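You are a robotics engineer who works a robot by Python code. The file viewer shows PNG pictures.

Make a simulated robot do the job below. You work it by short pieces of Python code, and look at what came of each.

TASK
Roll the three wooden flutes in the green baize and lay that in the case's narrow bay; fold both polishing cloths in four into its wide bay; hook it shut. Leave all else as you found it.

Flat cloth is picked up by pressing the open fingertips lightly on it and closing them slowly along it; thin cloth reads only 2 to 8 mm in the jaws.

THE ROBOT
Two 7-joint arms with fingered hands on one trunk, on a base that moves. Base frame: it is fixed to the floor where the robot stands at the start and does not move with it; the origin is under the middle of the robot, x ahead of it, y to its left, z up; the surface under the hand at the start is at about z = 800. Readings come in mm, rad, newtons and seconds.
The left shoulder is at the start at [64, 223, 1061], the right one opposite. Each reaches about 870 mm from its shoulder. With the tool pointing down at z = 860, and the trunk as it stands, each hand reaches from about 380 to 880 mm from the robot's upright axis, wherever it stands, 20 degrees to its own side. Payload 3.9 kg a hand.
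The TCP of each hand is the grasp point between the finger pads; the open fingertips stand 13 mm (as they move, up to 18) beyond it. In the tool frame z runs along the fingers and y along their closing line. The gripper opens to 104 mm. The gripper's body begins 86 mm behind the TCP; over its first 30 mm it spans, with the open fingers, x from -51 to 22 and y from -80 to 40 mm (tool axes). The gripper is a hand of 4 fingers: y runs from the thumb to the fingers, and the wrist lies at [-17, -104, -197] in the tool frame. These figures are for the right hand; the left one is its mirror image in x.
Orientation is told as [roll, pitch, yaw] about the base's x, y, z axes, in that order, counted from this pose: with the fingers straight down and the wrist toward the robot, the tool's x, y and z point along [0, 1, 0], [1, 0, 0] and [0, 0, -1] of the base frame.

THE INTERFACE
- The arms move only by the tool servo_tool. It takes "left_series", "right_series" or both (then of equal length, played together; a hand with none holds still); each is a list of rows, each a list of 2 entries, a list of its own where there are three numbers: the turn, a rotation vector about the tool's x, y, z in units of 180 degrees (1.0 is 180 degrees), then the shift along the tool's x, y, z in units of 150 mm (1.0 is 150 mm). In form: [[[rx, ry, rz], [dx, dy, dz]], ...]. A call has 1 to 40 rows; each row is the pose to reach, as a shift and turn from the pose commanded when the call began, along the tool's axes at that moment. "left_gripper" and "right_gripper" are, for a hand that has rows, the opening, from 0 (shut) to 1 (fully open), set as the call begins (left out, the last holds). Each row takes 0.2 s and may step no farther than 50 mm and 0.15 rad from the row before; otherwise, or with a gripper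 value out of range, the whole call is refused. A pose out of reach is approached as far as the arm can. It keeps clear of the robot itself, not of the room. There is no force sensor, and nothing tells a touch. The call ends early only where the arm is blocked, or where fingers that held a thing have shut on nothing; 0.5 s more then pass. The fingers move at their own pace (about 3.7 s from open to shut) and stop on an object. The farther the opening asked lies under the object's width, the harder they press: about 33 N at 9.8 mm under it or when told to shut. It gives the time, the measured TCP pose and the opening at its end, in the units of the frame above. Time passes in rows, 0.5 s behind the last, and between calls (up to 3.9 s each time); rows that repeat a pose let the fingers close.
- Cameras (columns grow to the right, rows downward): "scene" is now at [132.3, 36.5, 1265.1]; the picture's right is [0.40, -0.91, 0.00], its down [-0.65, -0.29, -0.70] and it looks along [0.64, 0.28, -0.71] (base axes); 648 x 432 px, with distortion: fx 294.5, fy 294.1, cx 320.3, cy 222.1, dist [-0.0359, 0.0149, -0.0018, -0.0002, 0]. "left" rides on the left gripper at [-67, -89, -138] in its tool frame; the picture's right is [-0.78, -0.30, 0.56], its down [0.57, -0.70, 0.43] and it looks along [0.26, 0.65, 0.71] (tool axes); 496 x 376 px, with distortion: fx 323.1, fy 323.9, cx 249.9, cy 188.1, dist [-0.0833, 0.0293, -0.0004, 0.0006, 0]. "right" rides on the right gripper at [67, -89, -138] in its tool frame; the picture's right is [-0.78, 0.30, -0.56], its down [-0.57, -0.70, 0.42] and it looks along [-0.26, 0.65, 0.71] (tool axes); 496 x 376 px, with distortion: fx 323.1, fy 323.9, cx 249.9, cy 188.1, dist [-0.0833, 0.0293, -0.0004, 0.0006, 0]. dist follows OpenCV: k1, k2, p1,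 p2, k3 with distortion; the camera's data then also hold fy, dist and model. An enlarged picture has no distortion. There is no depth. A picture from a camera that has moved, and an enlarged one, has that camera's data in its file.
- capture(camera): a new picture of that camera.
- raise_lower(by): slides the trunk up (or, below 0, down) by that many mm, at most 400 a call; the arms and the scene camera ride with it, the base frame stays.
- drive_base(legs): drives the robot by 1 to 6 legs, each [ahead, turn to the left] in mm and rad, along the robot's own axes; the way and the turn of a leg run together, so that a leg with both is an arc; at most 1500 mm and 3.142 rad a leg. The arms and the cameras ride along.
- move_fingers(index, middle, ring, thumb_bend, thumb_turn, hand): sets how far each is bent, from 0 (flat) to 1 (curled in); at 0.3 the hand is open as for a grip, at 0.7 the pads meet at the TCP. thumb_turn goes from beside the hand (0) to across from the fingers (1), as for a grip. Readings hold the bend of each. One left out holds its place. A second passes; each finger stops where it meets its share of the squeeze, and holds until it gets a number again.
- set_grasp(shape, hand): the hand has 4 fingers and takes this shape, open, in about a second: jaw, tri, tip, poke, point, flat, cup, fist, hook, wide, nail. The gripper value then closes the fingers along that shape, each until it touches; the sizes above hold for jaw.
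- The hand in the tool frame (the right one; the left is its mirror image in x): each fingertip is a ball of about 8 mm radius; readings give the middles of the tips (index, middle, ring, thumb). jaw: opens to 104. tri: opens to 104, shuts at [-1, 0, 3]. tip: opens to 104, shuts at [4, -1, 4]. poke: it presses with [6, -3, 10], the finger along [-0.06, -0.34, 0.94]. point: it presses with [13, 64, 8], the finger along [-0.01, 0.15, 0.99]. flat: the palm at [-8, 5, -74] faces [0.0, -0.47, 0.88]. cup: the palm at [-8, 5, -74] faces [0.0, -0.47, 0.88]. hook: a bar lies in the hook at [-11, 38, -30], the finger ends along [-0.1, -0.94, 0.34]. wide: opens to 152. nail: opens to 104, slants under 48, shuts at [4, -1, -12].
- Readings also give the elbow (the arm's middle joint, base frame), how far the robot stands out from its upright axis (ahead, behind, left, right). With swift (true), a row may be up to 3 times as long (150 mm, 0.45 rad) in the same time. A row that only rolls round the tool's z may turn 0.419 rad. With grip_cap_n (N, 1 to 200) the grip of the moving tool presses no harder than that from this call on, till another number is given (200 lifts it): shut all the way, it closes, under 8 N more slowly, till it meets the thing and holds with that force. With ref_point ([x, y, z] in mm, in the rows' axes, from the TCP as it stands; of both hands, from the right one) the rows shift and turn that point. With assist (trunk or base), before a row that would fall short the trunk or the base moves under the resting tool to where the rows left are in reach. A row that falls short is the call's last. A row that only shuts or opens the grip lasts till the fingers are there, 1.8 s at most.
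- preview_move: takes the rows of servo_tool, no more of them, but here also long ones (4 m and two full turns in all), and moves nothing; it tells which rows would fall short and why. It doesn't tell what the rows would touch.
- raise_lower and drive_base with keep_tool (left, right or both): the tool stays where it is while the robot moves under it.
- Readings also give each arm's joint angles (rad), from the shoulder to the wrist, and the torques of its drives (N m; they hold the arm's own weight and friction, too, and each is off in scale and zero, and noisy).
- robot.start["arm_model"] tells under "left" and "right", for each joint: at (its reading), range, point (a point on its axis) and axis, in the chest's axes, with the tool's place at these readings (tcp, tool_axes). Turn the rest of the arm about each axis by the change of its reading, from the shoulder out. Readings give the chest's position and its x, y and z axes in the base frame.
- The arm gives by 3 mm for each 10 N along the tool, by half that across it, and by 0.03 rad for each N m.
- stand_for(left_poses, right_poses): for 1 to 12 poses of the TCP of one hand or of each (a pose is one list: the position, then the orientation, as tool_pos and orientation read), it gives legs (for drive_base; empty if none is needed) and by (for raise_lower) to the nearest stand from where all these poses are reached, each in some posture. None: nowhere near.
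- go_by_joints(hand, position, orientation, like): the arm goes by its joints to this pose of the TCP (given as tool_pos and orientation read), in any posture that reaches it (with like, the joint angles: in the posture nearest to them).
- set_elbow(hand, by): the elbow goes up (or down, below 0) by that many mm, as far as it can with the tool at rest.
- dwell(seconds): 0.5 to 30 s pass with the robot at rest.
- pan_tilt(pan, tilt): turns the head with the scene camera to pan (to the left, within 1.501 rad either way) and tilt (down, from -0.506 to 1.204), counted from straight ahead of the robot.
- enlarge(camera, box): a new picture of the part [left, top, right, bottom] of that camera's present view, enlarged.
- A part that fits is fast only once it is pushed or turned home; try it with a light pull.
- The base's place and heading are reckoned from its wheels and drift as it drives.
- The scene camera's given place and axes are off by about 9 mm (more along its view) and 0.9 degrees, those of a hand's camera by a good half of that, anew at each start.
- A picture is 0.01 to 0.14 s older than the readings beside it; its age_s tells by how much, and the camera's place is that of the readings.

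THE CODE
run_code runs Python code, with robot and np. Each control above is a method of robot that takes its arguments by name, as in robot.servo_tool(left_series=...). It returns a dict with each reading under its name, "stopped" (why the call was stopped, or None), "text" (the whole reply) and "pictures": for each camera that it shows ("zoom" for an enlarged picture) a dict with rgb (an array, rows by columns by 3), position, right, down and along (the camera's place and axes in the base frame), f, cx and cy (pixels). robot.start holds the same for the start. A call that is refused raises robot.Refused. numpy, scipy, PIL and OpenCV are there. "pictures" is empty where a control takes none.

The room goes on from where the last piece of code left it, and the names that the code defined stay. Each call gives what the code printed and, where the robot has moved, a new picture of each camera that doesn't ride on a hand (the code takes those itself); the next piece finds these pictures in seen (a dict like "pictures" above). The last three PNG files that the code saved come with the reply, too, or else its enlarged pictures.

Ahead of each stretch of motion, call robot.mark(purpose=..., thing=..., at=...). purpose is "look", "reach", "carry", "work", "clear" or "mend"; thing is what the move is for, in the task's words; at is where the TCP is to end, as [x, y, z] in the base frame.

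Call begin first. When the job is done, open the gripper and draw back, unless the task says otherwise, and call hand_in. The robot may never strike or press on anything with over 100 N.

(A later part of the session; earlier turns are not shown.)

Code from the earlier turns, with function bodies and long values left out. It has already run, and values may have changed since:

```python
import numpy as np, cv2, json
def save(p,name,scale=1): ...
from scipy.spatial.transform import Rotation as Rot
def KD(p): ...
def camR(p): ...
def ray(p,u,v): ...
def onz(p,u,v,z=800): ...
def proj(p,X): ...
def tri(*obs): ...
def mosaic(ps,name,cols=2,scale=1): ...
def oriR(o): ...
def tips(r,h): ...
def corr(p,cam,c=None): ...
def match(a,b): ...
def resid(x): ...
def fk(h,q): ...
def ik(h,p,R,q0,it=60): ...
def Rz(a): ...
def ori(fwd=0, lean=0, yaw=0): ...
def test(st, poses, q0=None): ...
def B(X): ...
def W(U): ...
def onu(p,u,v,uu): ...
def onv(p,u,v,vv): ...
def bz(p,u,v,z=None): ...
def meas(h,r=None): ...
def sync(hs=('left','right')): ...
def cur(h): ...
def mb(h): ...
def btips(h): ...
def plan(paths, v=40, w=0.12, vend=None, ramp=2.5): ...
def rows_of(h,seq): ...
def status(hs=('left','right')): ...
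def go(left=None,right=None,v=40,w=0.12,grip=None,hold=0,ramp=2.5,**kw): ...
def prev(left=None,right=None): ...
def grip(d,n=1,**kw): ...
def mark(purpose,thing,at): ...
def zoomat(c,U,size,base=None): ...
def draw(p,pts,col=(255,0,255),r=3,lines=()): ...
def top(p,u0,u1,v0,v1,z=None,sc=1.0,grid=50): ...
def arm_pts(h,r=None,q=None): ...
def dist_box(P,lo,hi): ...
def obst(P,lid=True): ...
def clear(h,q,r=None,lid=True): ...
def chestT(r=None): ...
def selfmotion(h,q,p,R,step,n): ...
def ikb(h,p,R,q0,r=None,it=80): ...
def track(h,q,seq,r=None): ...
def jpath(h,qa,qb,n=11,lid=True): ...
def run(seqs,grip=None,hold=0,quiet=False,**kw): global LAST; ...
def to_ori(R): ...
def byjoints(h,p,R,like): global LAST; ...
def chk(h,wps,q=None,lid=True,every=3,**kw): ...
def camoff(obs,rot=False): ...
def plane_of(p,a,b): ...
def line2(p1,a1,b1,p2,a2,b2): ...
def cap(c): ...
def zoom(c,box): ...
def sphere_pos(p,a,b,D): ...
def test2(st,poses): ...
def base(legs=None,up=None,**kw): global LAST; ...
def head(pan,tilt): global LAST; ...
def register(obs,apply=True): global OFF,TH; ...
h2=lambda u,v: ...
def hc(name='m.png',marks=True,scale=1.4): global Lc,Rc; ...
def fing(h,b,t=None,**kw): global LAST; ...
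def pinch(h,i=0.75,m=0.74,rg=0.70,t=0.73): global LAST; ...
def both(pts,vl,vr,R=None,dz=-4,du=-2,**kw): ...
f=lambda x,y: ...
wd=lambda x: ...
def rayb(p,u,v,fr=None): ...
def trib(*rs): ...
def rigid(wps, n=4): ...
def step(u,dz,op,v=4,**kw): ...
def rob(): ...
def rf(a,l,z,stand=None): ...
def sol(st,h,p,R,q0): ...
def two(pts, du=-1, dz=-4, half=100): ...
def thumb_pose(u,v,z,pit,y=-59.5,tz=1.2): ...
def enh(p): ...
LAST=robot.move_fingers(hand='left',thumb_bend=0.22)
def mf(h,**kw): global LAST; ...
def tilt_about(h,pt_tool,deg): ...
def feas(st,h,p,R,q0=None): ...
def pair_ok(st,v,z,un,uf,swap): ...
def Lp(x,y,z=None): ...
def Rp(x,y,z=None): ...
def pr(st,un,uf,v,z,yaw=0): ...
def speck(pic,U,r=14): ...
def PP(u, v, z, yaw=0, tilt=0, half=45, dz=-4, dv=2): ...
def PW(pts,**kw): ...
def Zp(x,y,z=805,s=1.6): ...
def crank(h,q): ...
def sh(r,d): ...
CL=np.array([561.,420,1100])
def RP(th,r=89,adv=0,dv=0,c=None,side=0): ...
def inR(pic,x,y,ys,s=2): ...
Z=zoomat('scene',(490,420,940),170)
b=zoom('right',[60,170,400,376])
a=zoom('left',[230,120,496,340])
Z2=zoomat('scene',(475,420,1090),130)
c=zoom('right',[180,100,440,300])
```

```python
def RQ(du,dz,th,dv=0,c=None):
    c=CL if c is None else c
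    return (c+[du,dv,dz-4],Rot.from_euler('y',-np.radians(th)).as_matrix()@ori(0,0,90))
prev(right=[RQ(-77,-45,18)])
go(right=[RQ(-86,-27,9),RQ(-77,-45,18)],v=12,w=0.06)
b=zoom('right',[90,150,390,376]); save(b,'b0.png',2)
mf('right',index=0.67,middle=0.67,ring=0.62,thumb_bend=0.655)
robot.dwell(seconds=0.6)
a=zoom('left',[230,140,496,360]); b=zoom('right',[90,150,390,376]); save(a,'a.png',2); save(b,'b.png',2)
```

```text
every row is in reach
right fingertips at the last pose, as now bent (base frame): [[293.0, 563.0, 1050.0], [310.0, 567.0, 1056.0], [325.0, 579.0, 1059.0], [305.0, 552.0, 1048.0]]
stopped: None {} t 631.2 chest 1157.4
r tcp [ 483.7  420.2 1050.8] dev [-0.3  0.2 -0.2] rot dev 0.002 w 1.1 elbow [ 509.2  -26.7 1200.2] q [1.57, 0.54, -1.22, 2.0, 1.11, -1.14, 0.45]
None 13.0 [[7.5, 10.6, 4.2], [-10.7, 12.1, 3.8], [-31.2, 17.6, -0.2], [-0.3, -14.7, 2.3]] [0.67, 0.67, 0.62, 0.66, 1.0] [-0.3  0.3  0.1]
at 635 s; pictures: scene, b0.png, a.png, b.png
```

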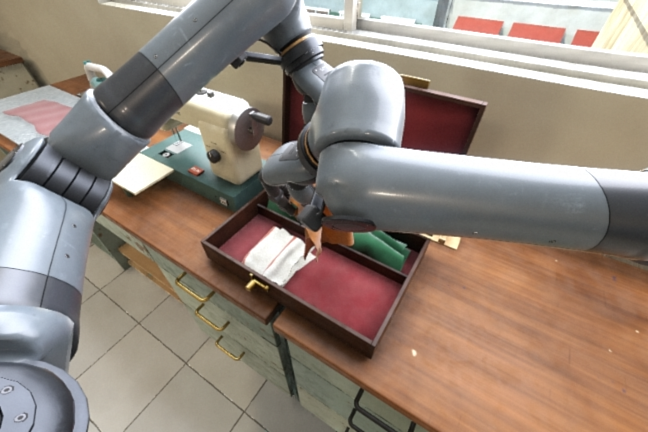

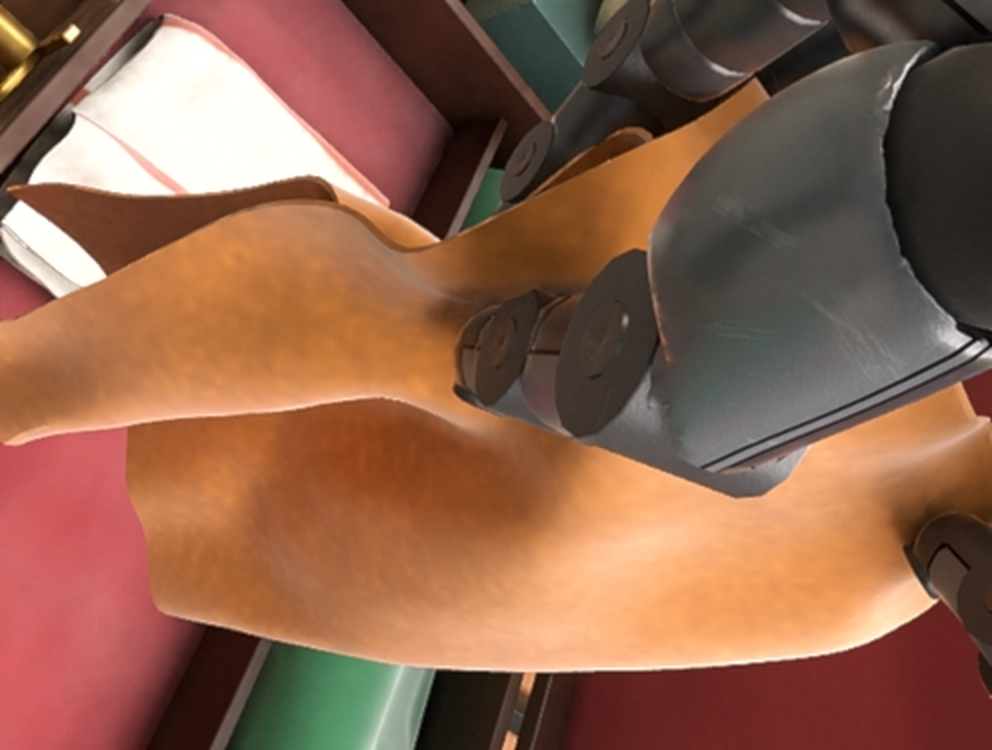

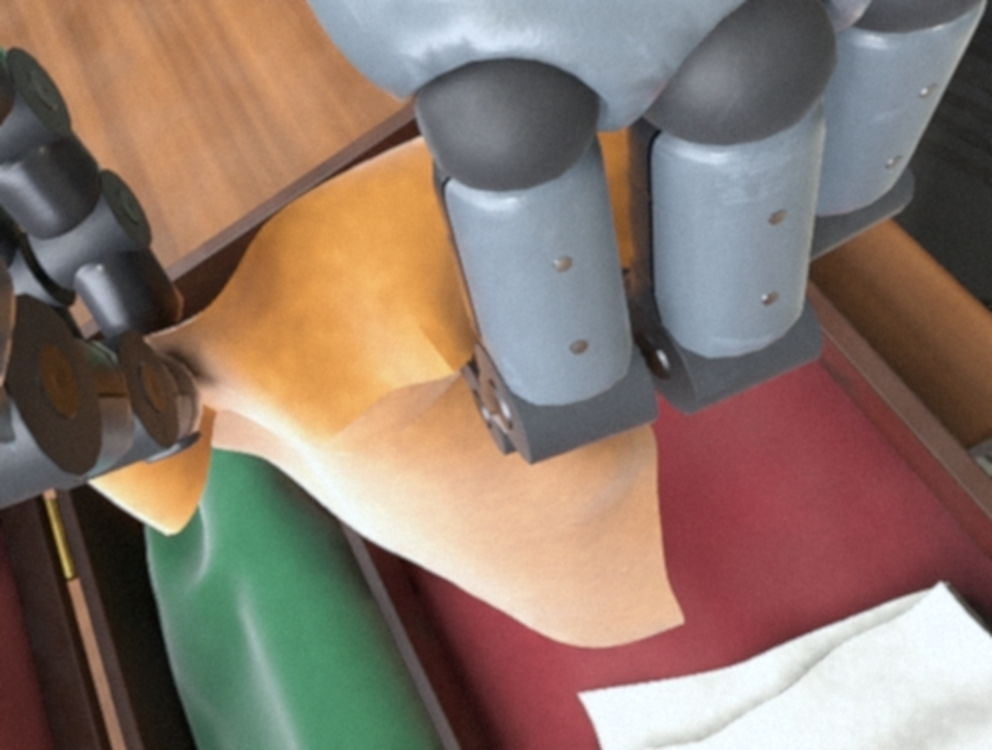

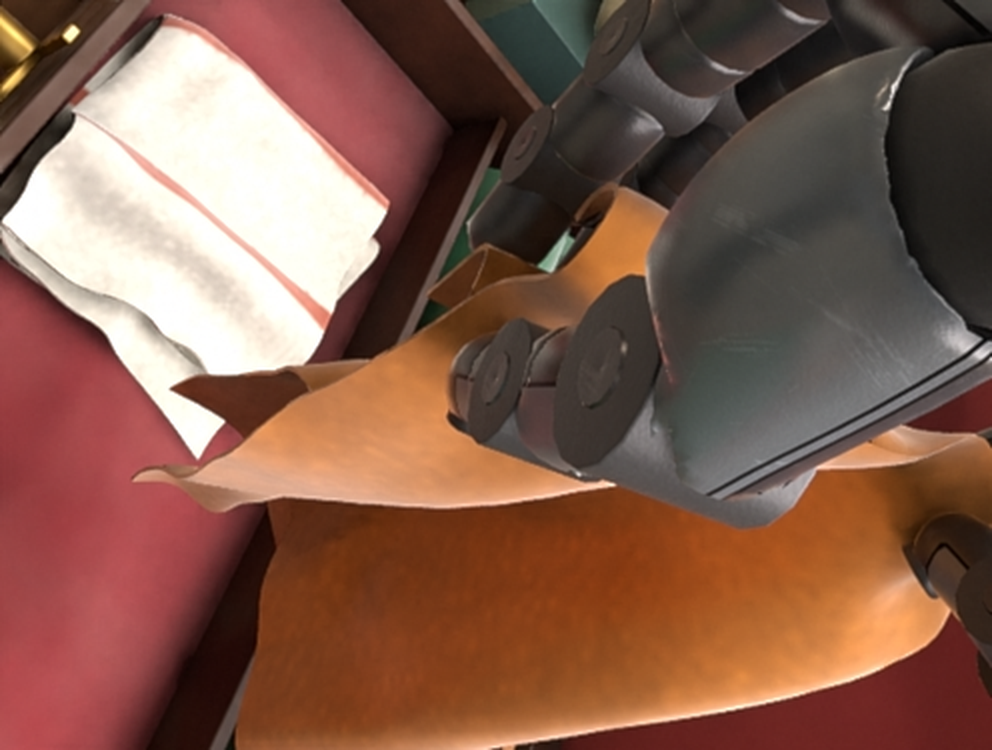

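```python
Lt=mb('left')[0]; Rt,RR=mb('right'); print('left pinch in R',RR.T@(Lt-Rt))
for nm,p in (('U crease',(487,243)),('U crease2',(540,267)),('U flap corner',(428,295)),('U body edge',(472,292)),('T curl',(615,187)),('T tip',(578,228)),('T mid',(560,268)),('T edge',(470,295))):
    print(nm,inR(b,*p,(-8,-3,2,8,14)))
c=zoom('right',[190,185,310,285]); save(c,'c.png',2)
Z2=zoomat('scene',(485,420,1040),90); save(Z2,'z2.png',1.6)
```

```text
left pinch in R [-89.1  -0.4 -22.6]
U crease [([21.0, -8.0, -19.0], 110), ([18.0, -3.0, -11.0], 108), ([15.0, 2.0, -4.0], 106), ([12.0, 8.0, 4.0], 105), ([9.0, 14.0, 13.0], 105)]
U crease2 [([13.0, -8.0, -21.0], 102), ([10.0, -3.0, -14.0], 99), ([6.0, 2.0, -7.0], 97), ([3.0, 8.0, 1.0], 95), ([-1.0, 14.0, 9.0], 95)]
U flap corner [([19.0, -8.0, 3.0], 111), ([16.0, -3.0, 11.0], 110), ([13.0, 2.0, 19.0], 110), ([10.0, 8.0, 29.0], 112), ([6.0, 14.0, 39.0], 115)]
U body edge [([15.0, -8.0, -5.0], 106), ([12.0, -3.0, 2.0], 104), ([9.0, 2.0, 10.0], 103), ([5.0, 8.0, 20.0], 104), ([2.0, 14.0, 29.0], 105)]
T curl [([18.0, -8.0, -45.0], 109), ([15.0, -3.0, -39.0], 105), ([12.0, 2.0, -34.0], 102), ([8.0, 8.0, -27.0], 98), ([5.0, 14.0, -21.0], 95)]
T tip [([15.0, -8.0, -34.0], 105), ([12.0, -3.0, -28.0], 101), ([9.0, 2.0, -21.0], 98), ([5.0, 8.0, -14.0], 95), ([2.0, 14.0, -7.0], 93)]
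T mid [([11.0, -8.0, -24.0], 100), ([8.0, -3.0, -17.0], 97), ([4.0, 2.0, -10.0], 94), ([0.0, 8.0, -2.0], 92), ([-4.0, 14.0, 6.0], 91)]
T edge [([15.0, -8.0, -4.0], 106), ([12.0, -3.0, 4.0], 104), ([9.0, 2.0, 12.0], 103), ([5.0, 8.0, 21.0], 104), ([1.0, 14.0, 31.0], 106)]
at 635 s; pictures: c.png, z2.png
```

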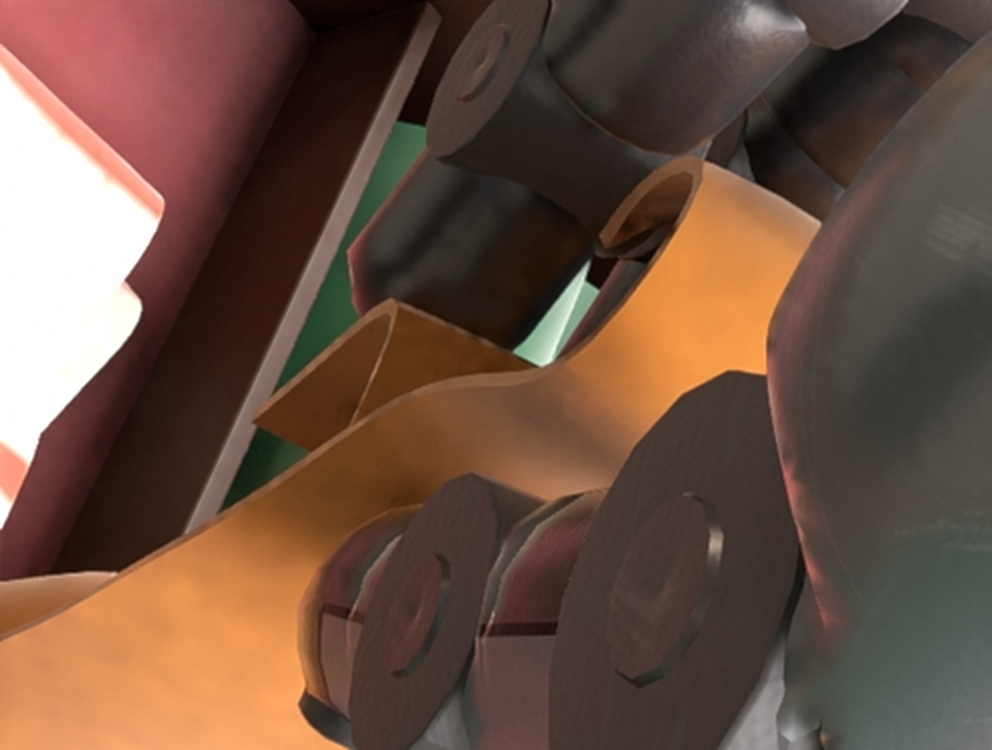

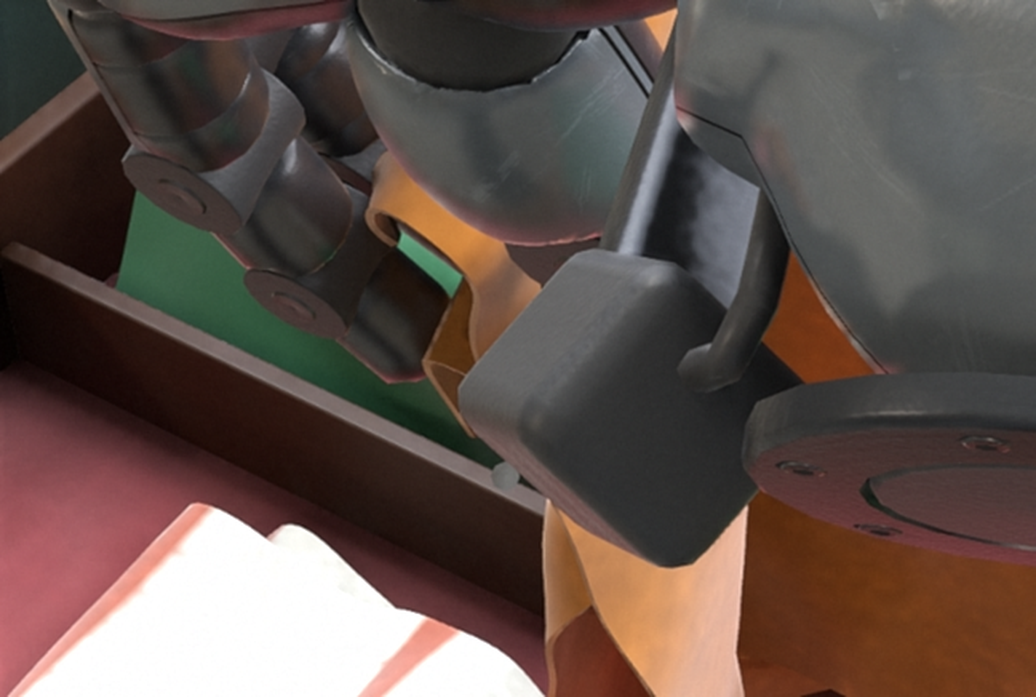

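```python
print('U crease',RR.T@(trib(rayb(c,392/2,300/2),rayb(Z2,425/1.6,360/1.6))[0]-Rt),'flap',RR.T@(trib(rayb(c,255/2,421/2),rayb(Z2,475/1.6,435/1.6))[0]-Rt))
p,R=cur('right')
go(right=[(p+R@[-2,2,10],R)],v=5,w=0.06,grip={'right':20})
c=zoom('right',[190,185,310,285]); save(c,'c.png',2); Rt,RR=mb('right'); print(LAST['right_fingertips'])
```

```text
U crease [14.9  1.9 -4.3] flap [13.7  0.2 16.3]
stopped: None {} t 636.2 chest 1157.4
r tcp [ 488.6  422.5 1041.9] dev [-0.4  0.5 -0.2] rot dev 0.004 w 17.2 elbow [ 509.7  -25.7 1195. ] q [1.56, 0.53, -1.23, 1.99, 1.09, -1.12, 0.44]
[[8.0, 18.8, 4.2], [-10.2, 17.9, 3.5], [-31.2, 17.6, -0.2], [0.9, -17.9, 3.3]]
at 637 s; pictures: scene, c.png
```

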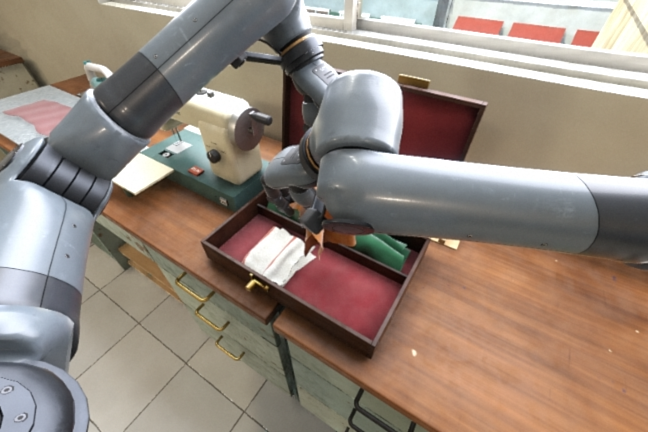

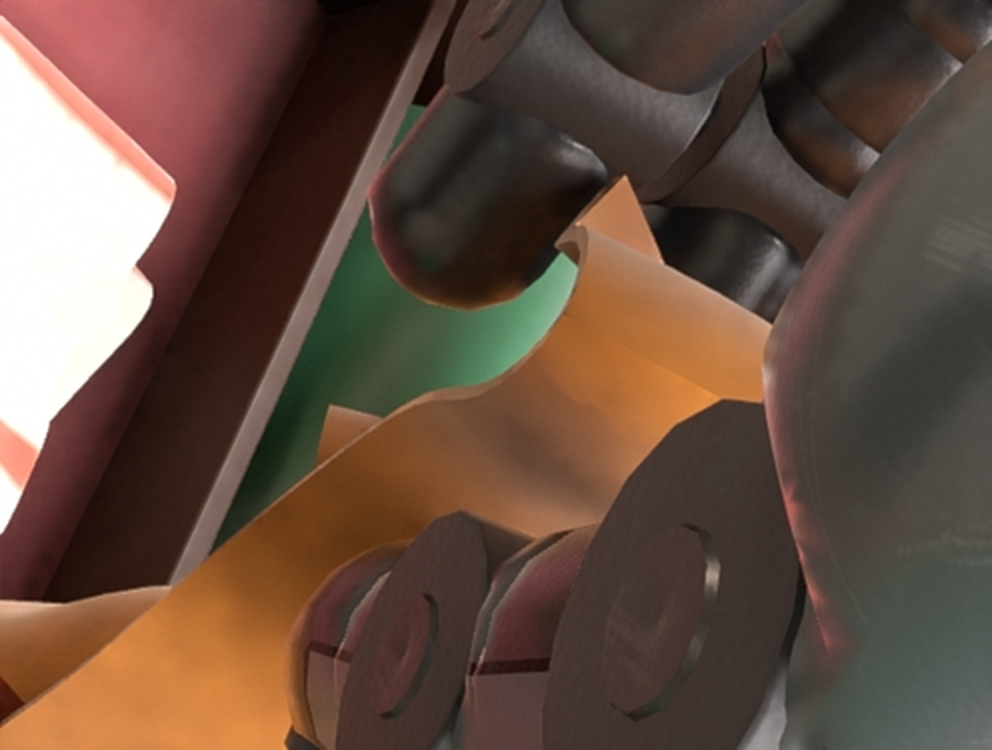

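```python
Z2=zoomat('scene',(490,420,1035),70); save(Z2,'z2.png',1.6)
a=zoom('left',[250,200,430,340]); save(a,'a.png',2)
Lt=mb('left')[0]
for nm,p in (('U flap corner',(330,405)),('T curl',(578,228)),('T tip',(625,178)),('T edge',(440,392))):
    print(nm,inR(c,*p,(-10,-5,0,5,10)))
```

```text
U flap corner [([18.0, -10.0, -7.0], 108), ([15.0, -5.0, 1.0], 107), ([12.0, 0.0, 9.0], 107), ([9.0, 5.0, 17.0], 108), ([6.0, 10.0, 25.0], 110)]
T curl [([19.0, -10.0, -37.0], 107), ([16.0, -5.0, -31.0], 104), ([13.0, 0.0, -25.0], 101), ([10.0, 5.0, -19.0], 99), ([8.0, 10.0, -13.0], 98)]
T tip [([20.0, -10.0, -43.0], 108), ([17.0, -5.0, -37.0], 105), ([15.0, 0.0, -31.0], 102), ([12.0, 5.0, -26.0], 100), ([9.0, 10.0, -20.0], 98)]
T edge [([14.0, -10.0, -16.0], 103), ([11.0, -5.0, -8.0], 101), ([8.0, 0.0, -1.0], 101), ([5.0, 5.0, 7.0], 101), ([2.0, 10.0, 14.0], 101)]
at 637 s; pictures: z2.png, a.png
```

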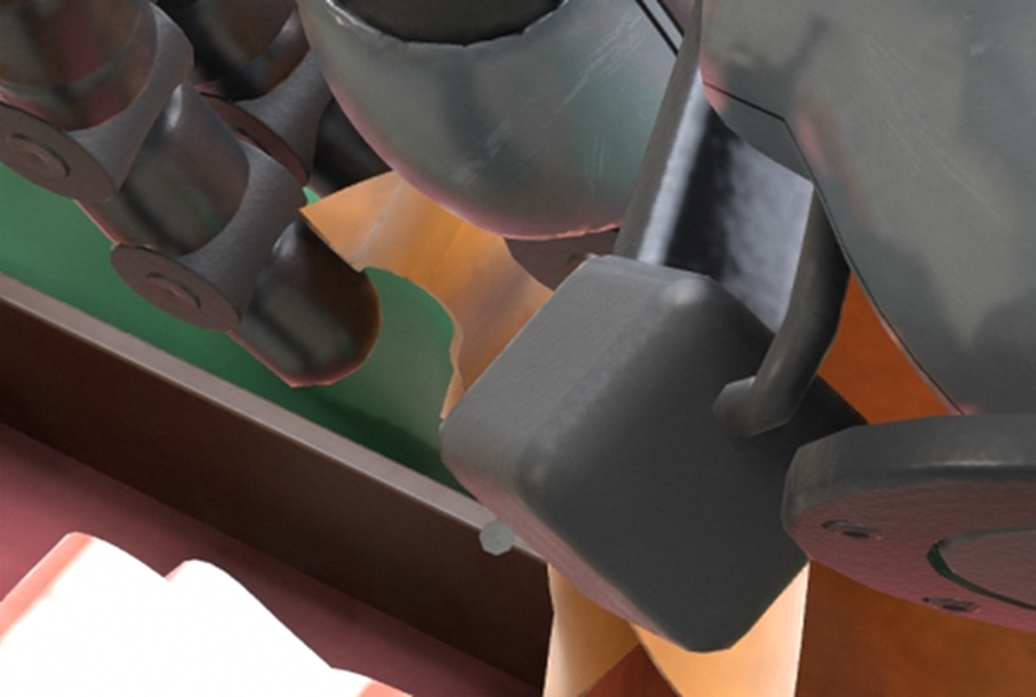

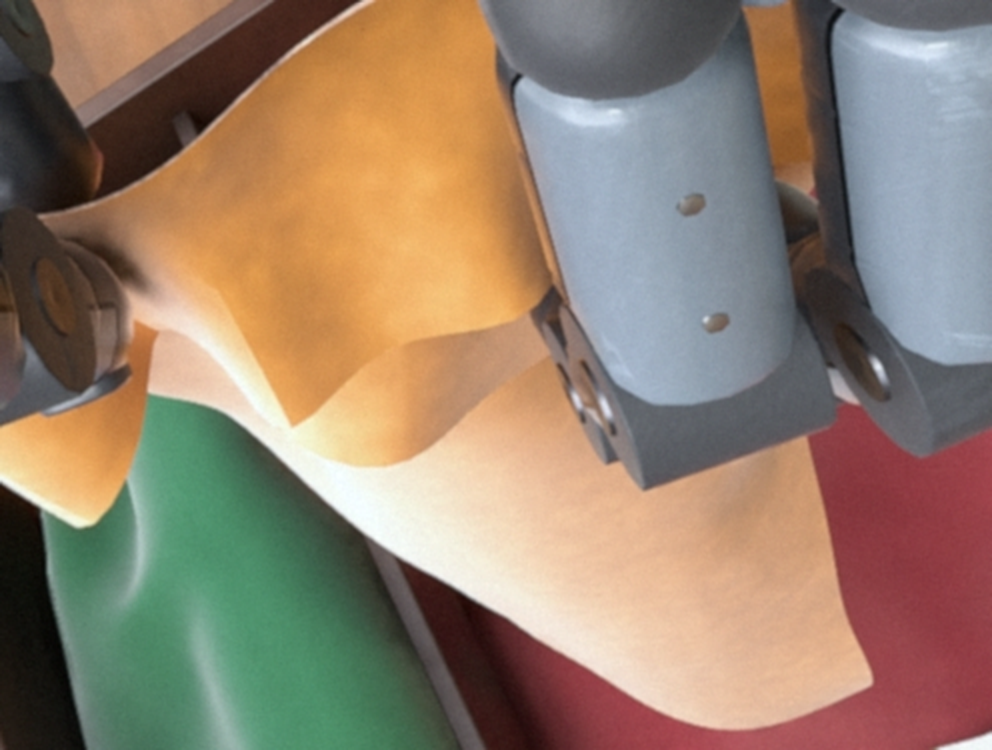

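```python
for nm,p in (('U hem',(548,358)),('U hem2',(470,410)),('U hem3',(380,466)),('T hem',(530,314)),('T hem2',(405,343)),('U low corner',(872,682)),('U near',(808,440))):
    print(nm,inR(a,*p,(-10,-5,0,5,10,15)))
```

```text
U hem [([-24.0, -10.0, 83.0], 132), ([-26.0, -5.0, 69.0], 119), ([-28.0, 0.0, 55.0], 107), ([-30.0, 5.0, 42.0], 95), ([-32.0, 10.0, 28.0], 84), ([-34.0, 15.0, 15.0], 74)]
U hem2 [([-38.0, -10.0, 89.0], 132), ([-39.0, -5.0, 76.0], 119), ([-40.0, 0.0, 62.0], 106), ([-42.0, 5.0, 48.0], 93), ([-43.0, 10.0, 34.0], 81), ([-44.0, 15.0, 20.0], 70)]
U hem3 [([-54.0, -10.0, 96.0], 133), ([-55.0, -5.0, 82.0], 119), ([-55.0, 0.0, 68.0], 105), ([-56.0, 5.0, 53.0], 92), ([-56.0, 10.0, 39.0], 79), ([-57.0, 15.0, 25.0], 68)]
T hem [([-25.0, -10.0, 63.0], 115), ([-27.0, -5.0, 51.0], 103), ([-29.0, 0.0, 38.0], 92), ([-31.0, 5.0, 26.0], 81), ([-33.0, 10.0, 13.0], 72), ([-35.0, 15.0, 0.0], 64)]
T hem2 [([-45.0, -10.0, 54.0], 97), ([-46.0, -5.0, 42.0], 86), ([-47.0, 0.0, 30.0], 75), ([-48.0, 5.0, 18.0], 65), ([-49.0, 10.0, 6.0], 56), ([-50.0, 15.0, -6.0], 49)]
U low corner [([75.0, -10.0, 473.0], 532), ([68.0, -5.0, 440.0], 497), ([61.0, 0.0, 406.0], 463), ([54.0, 5.0, 372.0], 429), ([47.0, 10.0, 339.0], 395), ([40.0, 15.0, 305.0], 361)]
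U near [([29.0, -10.0, 182.0], 245), ([24.0, -5.0, 164.0], 226), ([19.0, 0.0, 145.0], 207), ([15.0, 5.0, 126.0], 189), ([10.0, 10.0, 108.0], 171), ([5.0, 15.0, 89.0], 154)]
at 637 s; pictures: none, as the robot has not moved
```

```python
p,R=cur('right')
go(right=[(p+R@[-1,0,6],R)],v=5,w=0.06)
fing('right',0.67,0.67); pinch('right')
c=zoom('right',[170,170,320,290]); save(c,'c.png',2); Rt,RR=mb('right')
Z2=zoomat('scene',(490,420,1035),70); save(Z2,'z2.png',1.6)
```

```text
stopped: None {} t 637.5 chest 1157.4
r tcp [ 491.3  422.3 1036.7] dev [-0.5  0.3 -0. ] rot dev 0.004 w 17.4 elbow [ 510.2  -27.  1192.1] q [1.55, 0.53, -1.24, 1.98, 1.08, -1.11, 0.44]
None 11.3 [[8.0, 12.7, 3.9], [-10.7, 12.4, 4.2], [-30.0, 12.6, 0.1], [1.7, -13.2, 3.1]] [0.67, 0.67, 0.67, 0.67, 1.0] [-0.4  0.4 -0.2]
None 1.3 [[6.5, 3.7, 0.2], [-10.7, 2.7, -1.2], [-30.2, 7.6, 0.5], [1.1, -11.8, 3.2]] [0.72, 0.73, 0.7, 0.69, 1.0] [-0.3  0.3 -0.1]
at 641 s; pictures: scene, c.png, z2.png
```

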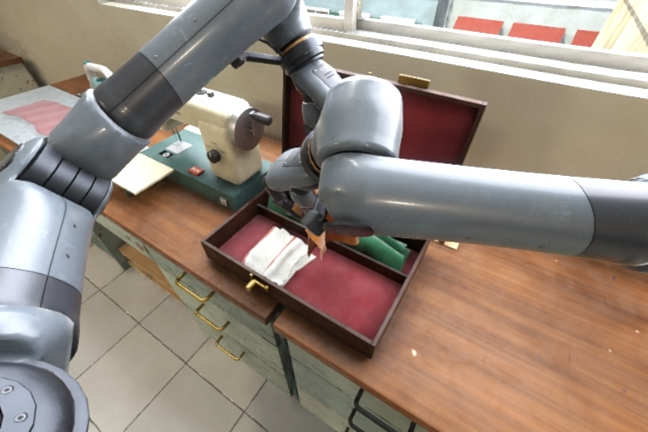

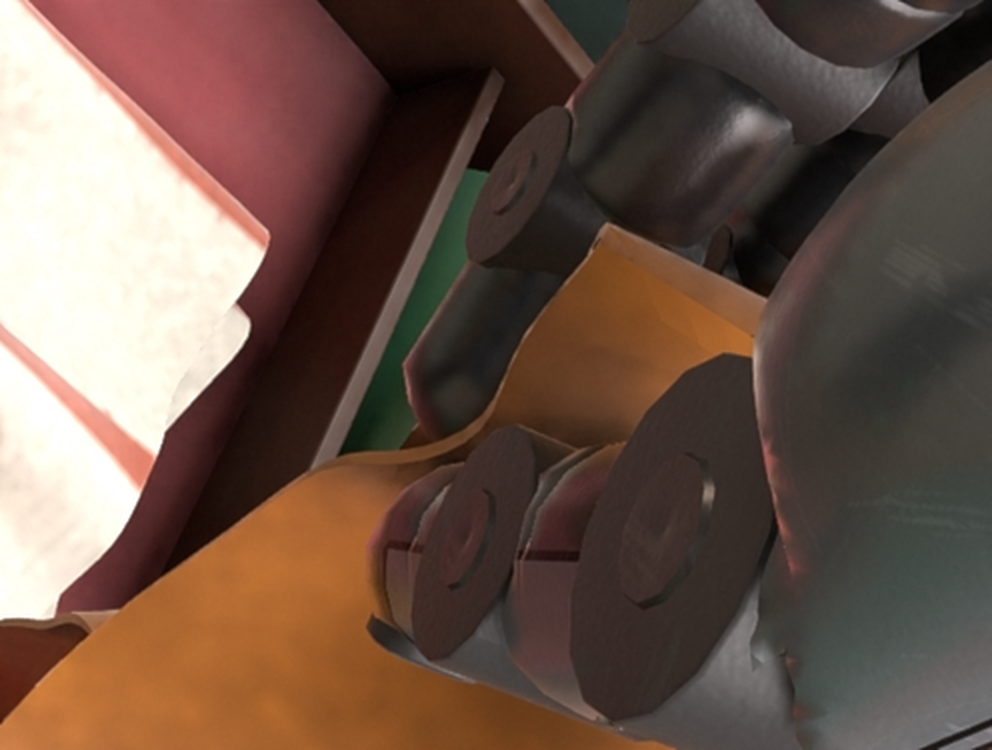

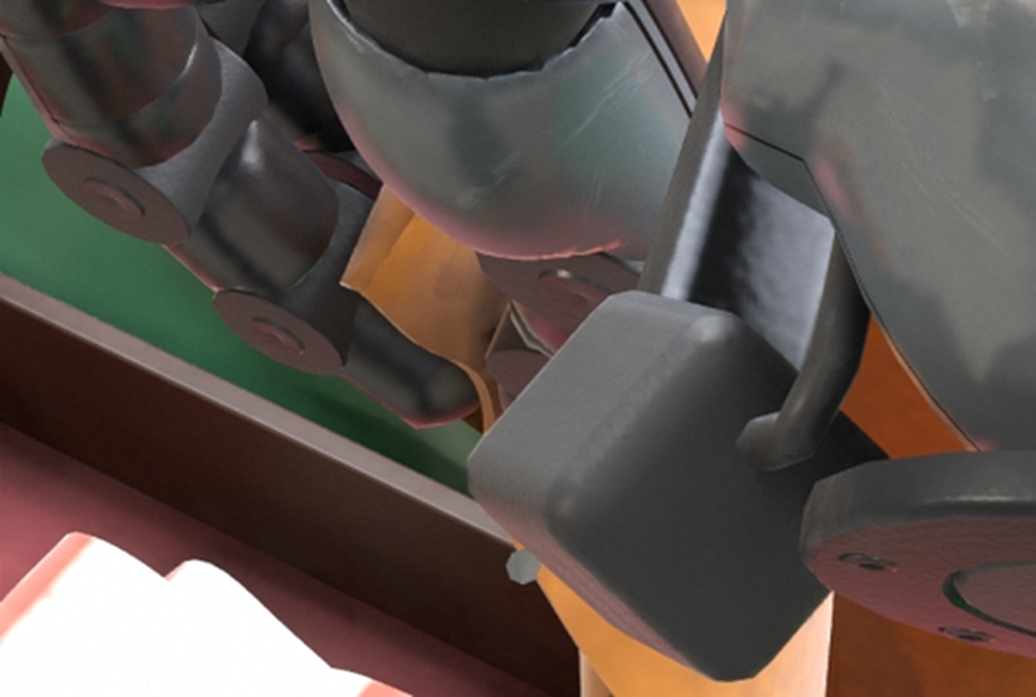

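```python
go(right=[RQ(-81,-38,10,dv=1),RQ(-89,-14,0,dv=0)],v=10,w=0.06)
b=zoom('right',[60,150,400,376]); save(b,'b.png',2)
Z=zoomat('scene',(500,420,990),210); save(Z,'z.png',1.8)
a=zoom('left',[230,140,496,360]); save(a,'a.png',2)
```

```text
stopped: None {} t 643.0 chest 1157.8
r tcp [ 472.1  420.  1081.7] dev [ 0.1 -0.  -0.3] rot dev 0.003 w 1.3 elbow [ 509.7  -27.9 1199.9] q [1.56, 0.54, -1.06, 1.88, 1.47, -1.14, 0.36]
at 644 s; pictures: scene, b.png, z.png, a.png
```

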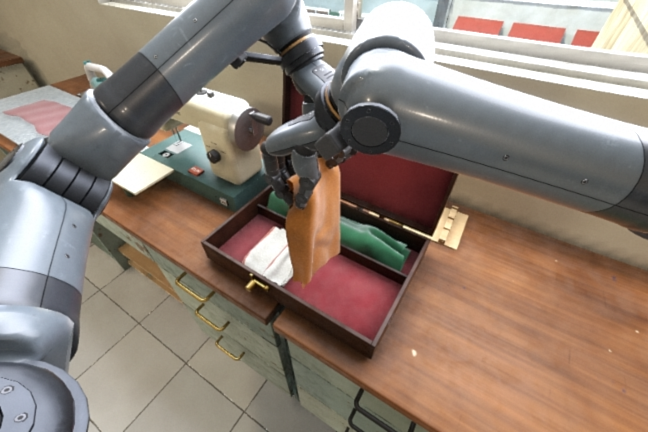

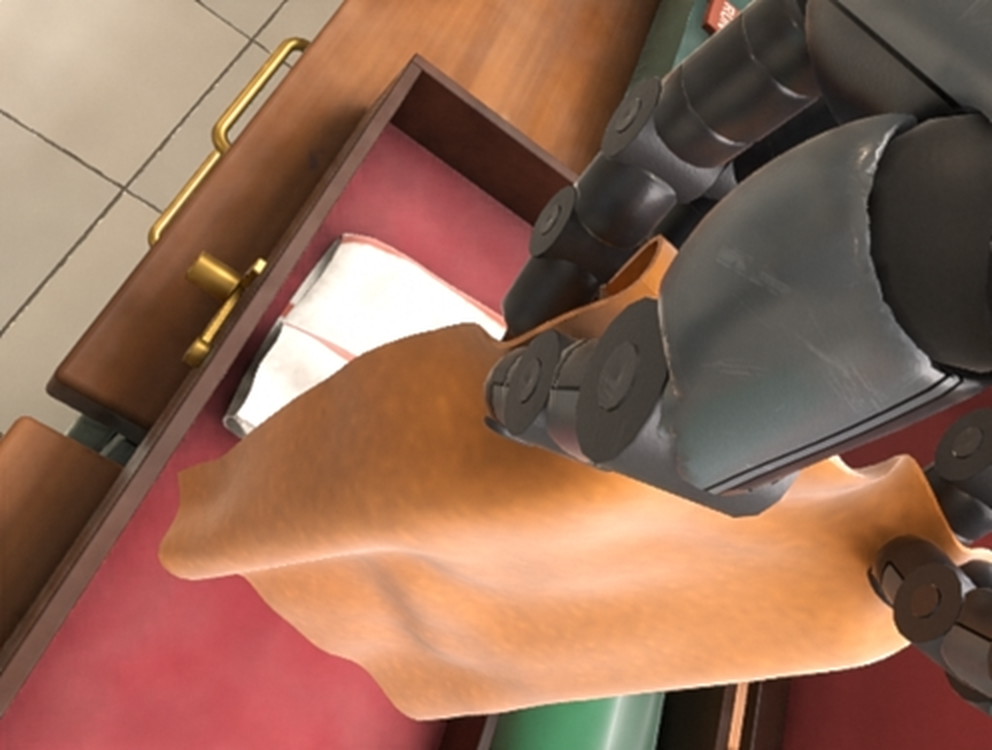

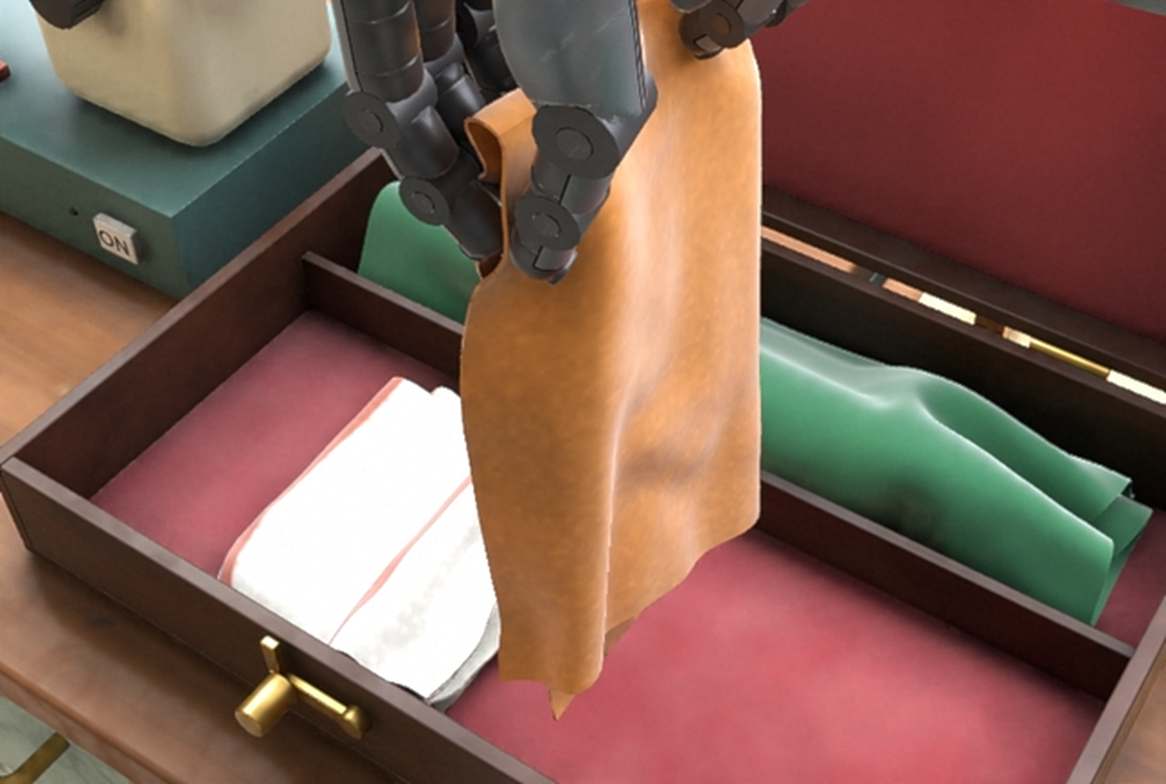

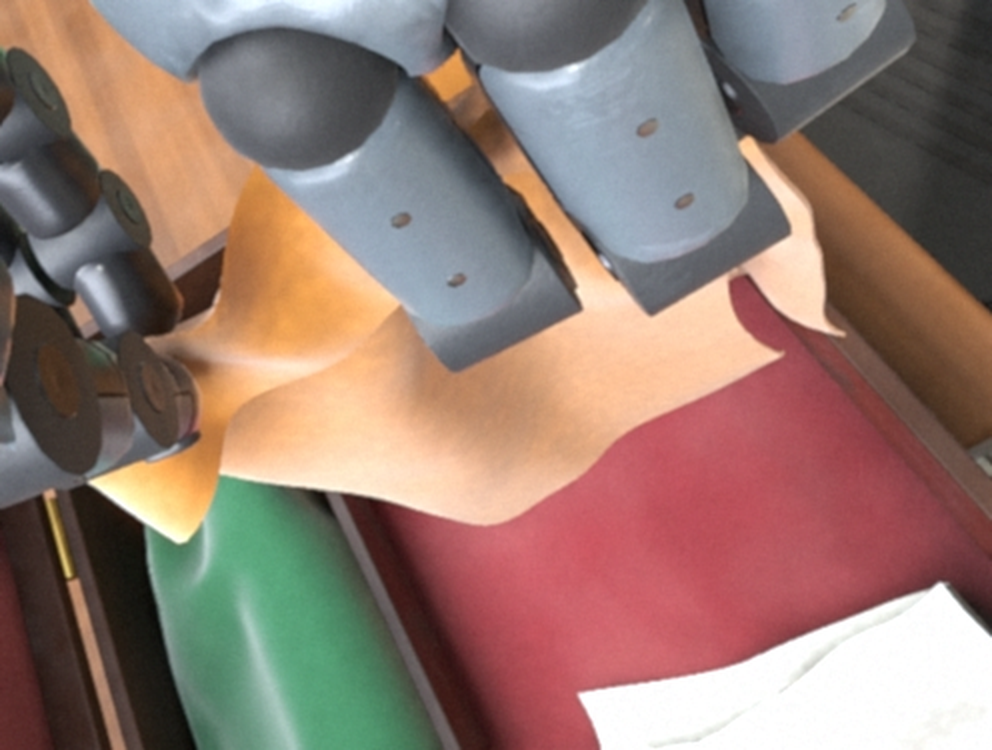

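```python
print('T near',trib(rayb(Z,502/1.8,680/1.8),rayb(a,843/2,335/2)),trib(rayb(Z,502/1.8,680/1.8),rayb(b,178/2,472/2)))
print('U near',trib(rayb(Z,556/1.8,720/1.8),rayb(a,782/2,353/2)))
print('far',trib(rayb(Z,757/1.8,528/1.8),rayb(b,415/2,718/2)))
print('T near2',trib(rayb(Z,597/1.8,682/1.8),rayb(b,172/2,572/2)))
Z2=zoomat('scene',(472,420,1085),55); save(Z2,'z2.png',1.6)
print(LAST['right_fingertips'],LAST['right_width'])
```

```text
T near (array([445. , 418. , 901.1]), [0.7, 0.7]) (array([441.6, 415.9, 906.9]), [0.0, 0.0])
U near (array([456.8, 405.9, 871.1]), [0.9, 0.9])
far (array([566.7, 391. , 870.5]), [0.7, 0.7])
T near2 (array([456. , 388.8, 909.7]), [0.8, 0.8])
[[6.5, 3.7, 0.2], [-11.5, 2.7, -1.0], [-30.2, 7.6, 0.5], [1.1, -11.8, 3.2]] 1.3
at 644 s; pictures: z2.png
```

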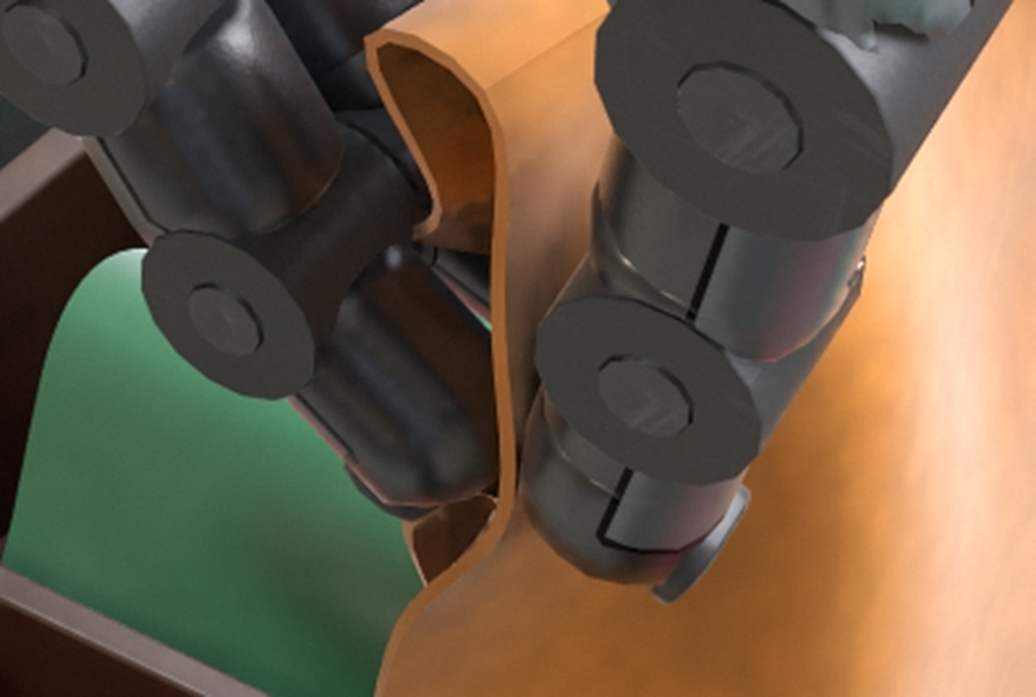

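```python
print('kink',trib(rayb(Z,697/1.8,560/1.8),rayb(b,366/2,666/2)))
Z3=zoomat('scene',(545,395,880),70); b3=zoom('right',[100,280,260,376]); mosaic([Z3,b3],'m2.png'); print(Z3['rgb'].shape,b3['rgb'].shape)
Z4=zoomat('scene',(561,420,1100),50); a4=zoom('left',[215,215,325,315]); mosaic([Z4,a4],'m3.png')
print(LAST['left_fingertips'],LAST['left_width'])
```

```text
kink (array([537.1, 398.2, 878.3]), [0.7, 0.7])
(436, 648, 3) (375, 496, 3)
[[-7.6, 3.9, 0.5], [10.0, 1.9, -2.2], [30.0, 7.5, 0.8], [-1.2, -11.5, 3.3]] 1.7
at 644 s; pictures: m2.png, m3.png
```

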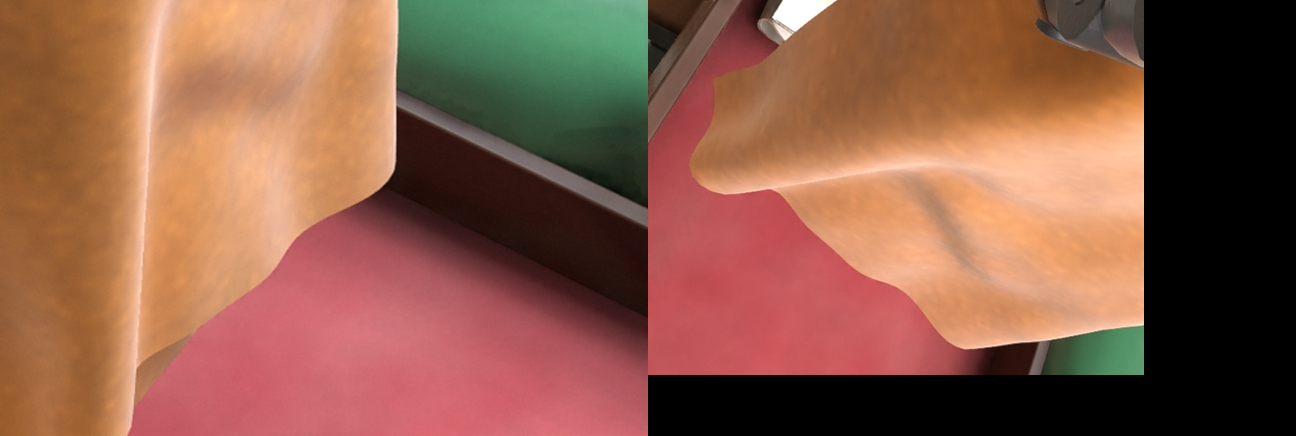

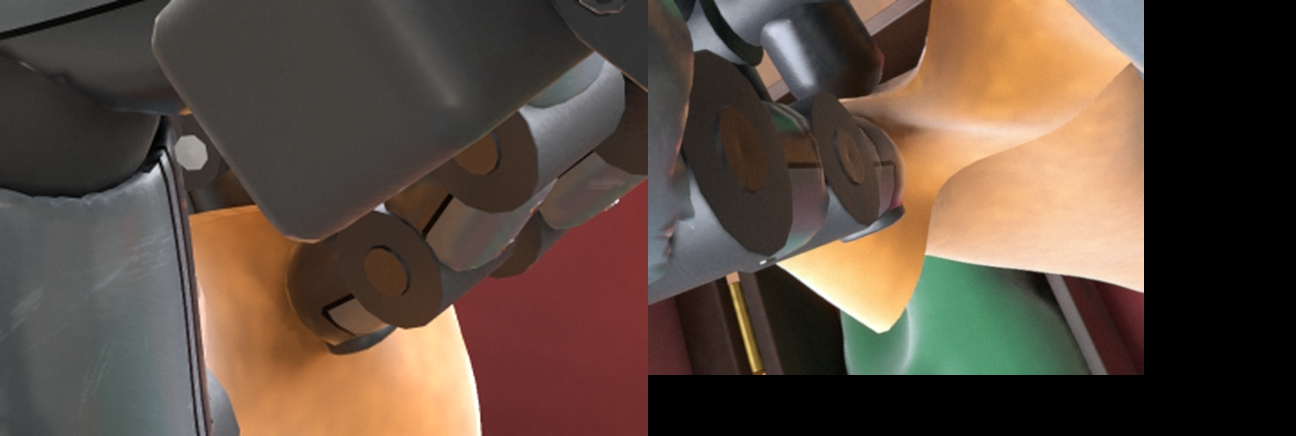

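```python
def PO(u,v,z,tilt=0,back=(0,-14),fl=None,fr=None):
    # u: left TCP; right hand 89 nearer, offset back=(dv,dz) along the cloth
    T=Rot.from_euler('x',np.radians(tilt)).as_matrix()
    return ((u,v,z),T@ori(0,0,-90)),((u-89,v+back[0],z-4+back[1]),T@ori(0,0,90))
def POW(pts):
    x=[PO(*p) for p in pts]; return [a for a,b in x],[b for a,b in x]
Lw,Rw=POW([(580,492,1062),(580,475,1032),(580,410,1012,0,(2,-14)),(580,345,996,0,(3,-14))])
L2,R2=POW([(576,310,950,-4,(3,-14)),(572,300,915,-6,(0,-14)),(570,330,880,4,(-10,-8)),(570,365,850,12,(-14,-2)),(570,360,828,0,(-14,0))])
prev(left=Lw+L2,right=Rw+R2); chk('right',Rw+R2,every=3); chk('left',Lw+L2,every=4)
mark('work','orange polishing cloth',(535,345,990))
go(left=Lw,right=Rw,v=[18,12,14,14],w=0.06)
Z=zoomat('scene',(530,390,860),170); save(Z,'z.png',1.6); hc()
```

```text
every row is in reach
left fingertips at the last pose, as now bent (base frame): [[398.0, 528.0, 828.0], [413.0, 537.0, 830.0], [434.0, 537.0, 828.0], [398.0, 545.0, 825.0]]
right fingertips at the last pose, as now bent (base frame): [[316.0, 493.0, 824.0], [333.0, 497.0, 825.0], [349.0, 509.0, 824.0], [326.0, 481.0, 821.0]]
0 [ 475.2  434.5 1080.3] [1.57, 0.49, -1.07, 1.82, 1.47, -1.14, 0.34] mg 0.70 el [ 507.9  -14.1 1200.4] {'case': 334, 'bench': 358, 'wall': 407, 'lid': 259}
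3 [ 491.   479.3 1018.2] [1.54, 0.34, -1.18, 1.63, 1.39, -1.03, 0.28] mg 0.74 el [ 500.3   24.4 1175.2] {'case': 272, 'bench': 329, 'wall': 402, 'lid': 231}
6 [491.  373.7 986. ] [1.37, 0.67, -1.19, 2.03, 1.33, -1.0, 0.32] mg 0.49 el [ 510.3  -82.4 1154.5] {'case': 240, 'bench': 297, 'wall': 402, 'lid': 226}
9 [484.2 302.5 908.4] [1.24, 0.82, -1.3, 2.17, 1.22, -0.99, 0.3] mg 0.34 el [ 498.4 -134.5 1129.7] {'case': 168, 'bench': 225, 'wall': 409, 'lid': 221}
12 [481.  345.1 850.7] [1.0, 0.75, -1.36, 2.09, 0.87, -0.65, 0.31] mg 0.43 el [ 476.7 -143.1 1060.5] {'case': 89, 'bench': 146, 'wall': 412, 'lid': 211}
15 [481. 346. 824.] [1.09, 0.65, -1.42, 1.99, 0.96, -0.8, 0.32] mg 0.52 el [ 489.1 -106.9 1069.6] {'case': 78, 'bench': 135, 'wall': 412, 'lid': 209}
0 [ 564.2  434.6 1098.3] [1.09, 1.09, -0.5, 1.67, 2.07, -1.72, -0.87] mg 0.28 el [ 268.1  617.4 1153.6] {'case': 299, 'bench': 329, 'wall': 331, 'lid': 182}
4 [ 580.   444.7 1020.1] [0.98, 1.05, -0.55, 1.65, 1.97, -1.64, -1.0] mg 0.37 el [ 263.8  616.1 1122.9] {'case': 271, 'bench': 301, 'wall': 315, 'lid': 144}
8 [577.  314.7 960.1] [0.93, 0.89, -0.69, 1.82, 1.83, -1.4, -0.81] mg 0.61 el [ 286.8  589.6 1082.5] {'case': 210, 'bench': 255, 'wall': 318, 'lid': 136}
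12 [570.  359.6 857.3] [0.87, 0.9, -0.88, 1.82, 1.58, -1.36, -0.85] mg 0.64 el [ 275.6  591.3 1066.6] {'case': 122, 'bench': 179, 'wall': 325, 'lid': 129}
15 [570. 360. 828.] [0.77, 0.89, -0.81, 1.73, 1.7, -1.28, -1.03] mg 0.73 el [ 258.6  592.3 1045.4] {'case': 82, 'bench': 139, 'wall': 326, 'lid': 122}
stopped: None {} t 648.2 chest 1158.4
l tcp [580.2 344.9 995.7] dev [ 0.2 -0.1 -0.3] rot dev 0.005 w 1.7 elbow [ 288.7  594.1 1101.2] q [0.98, 0.92, -0.63, 1.8, 1.85, -1.5, -0.8]
r tcp [490.5 348.1 978.3] dev [-0.5  0.1  0.3] rot dev 0.002 w 1.3 elbow [ 506.1 -108.4 1147.1] q [1.31, 0.75, -1.18, 2.11, 1.31, -1.0, 0.31]
at 648 s; pictures: scene, z.png, m.png
```

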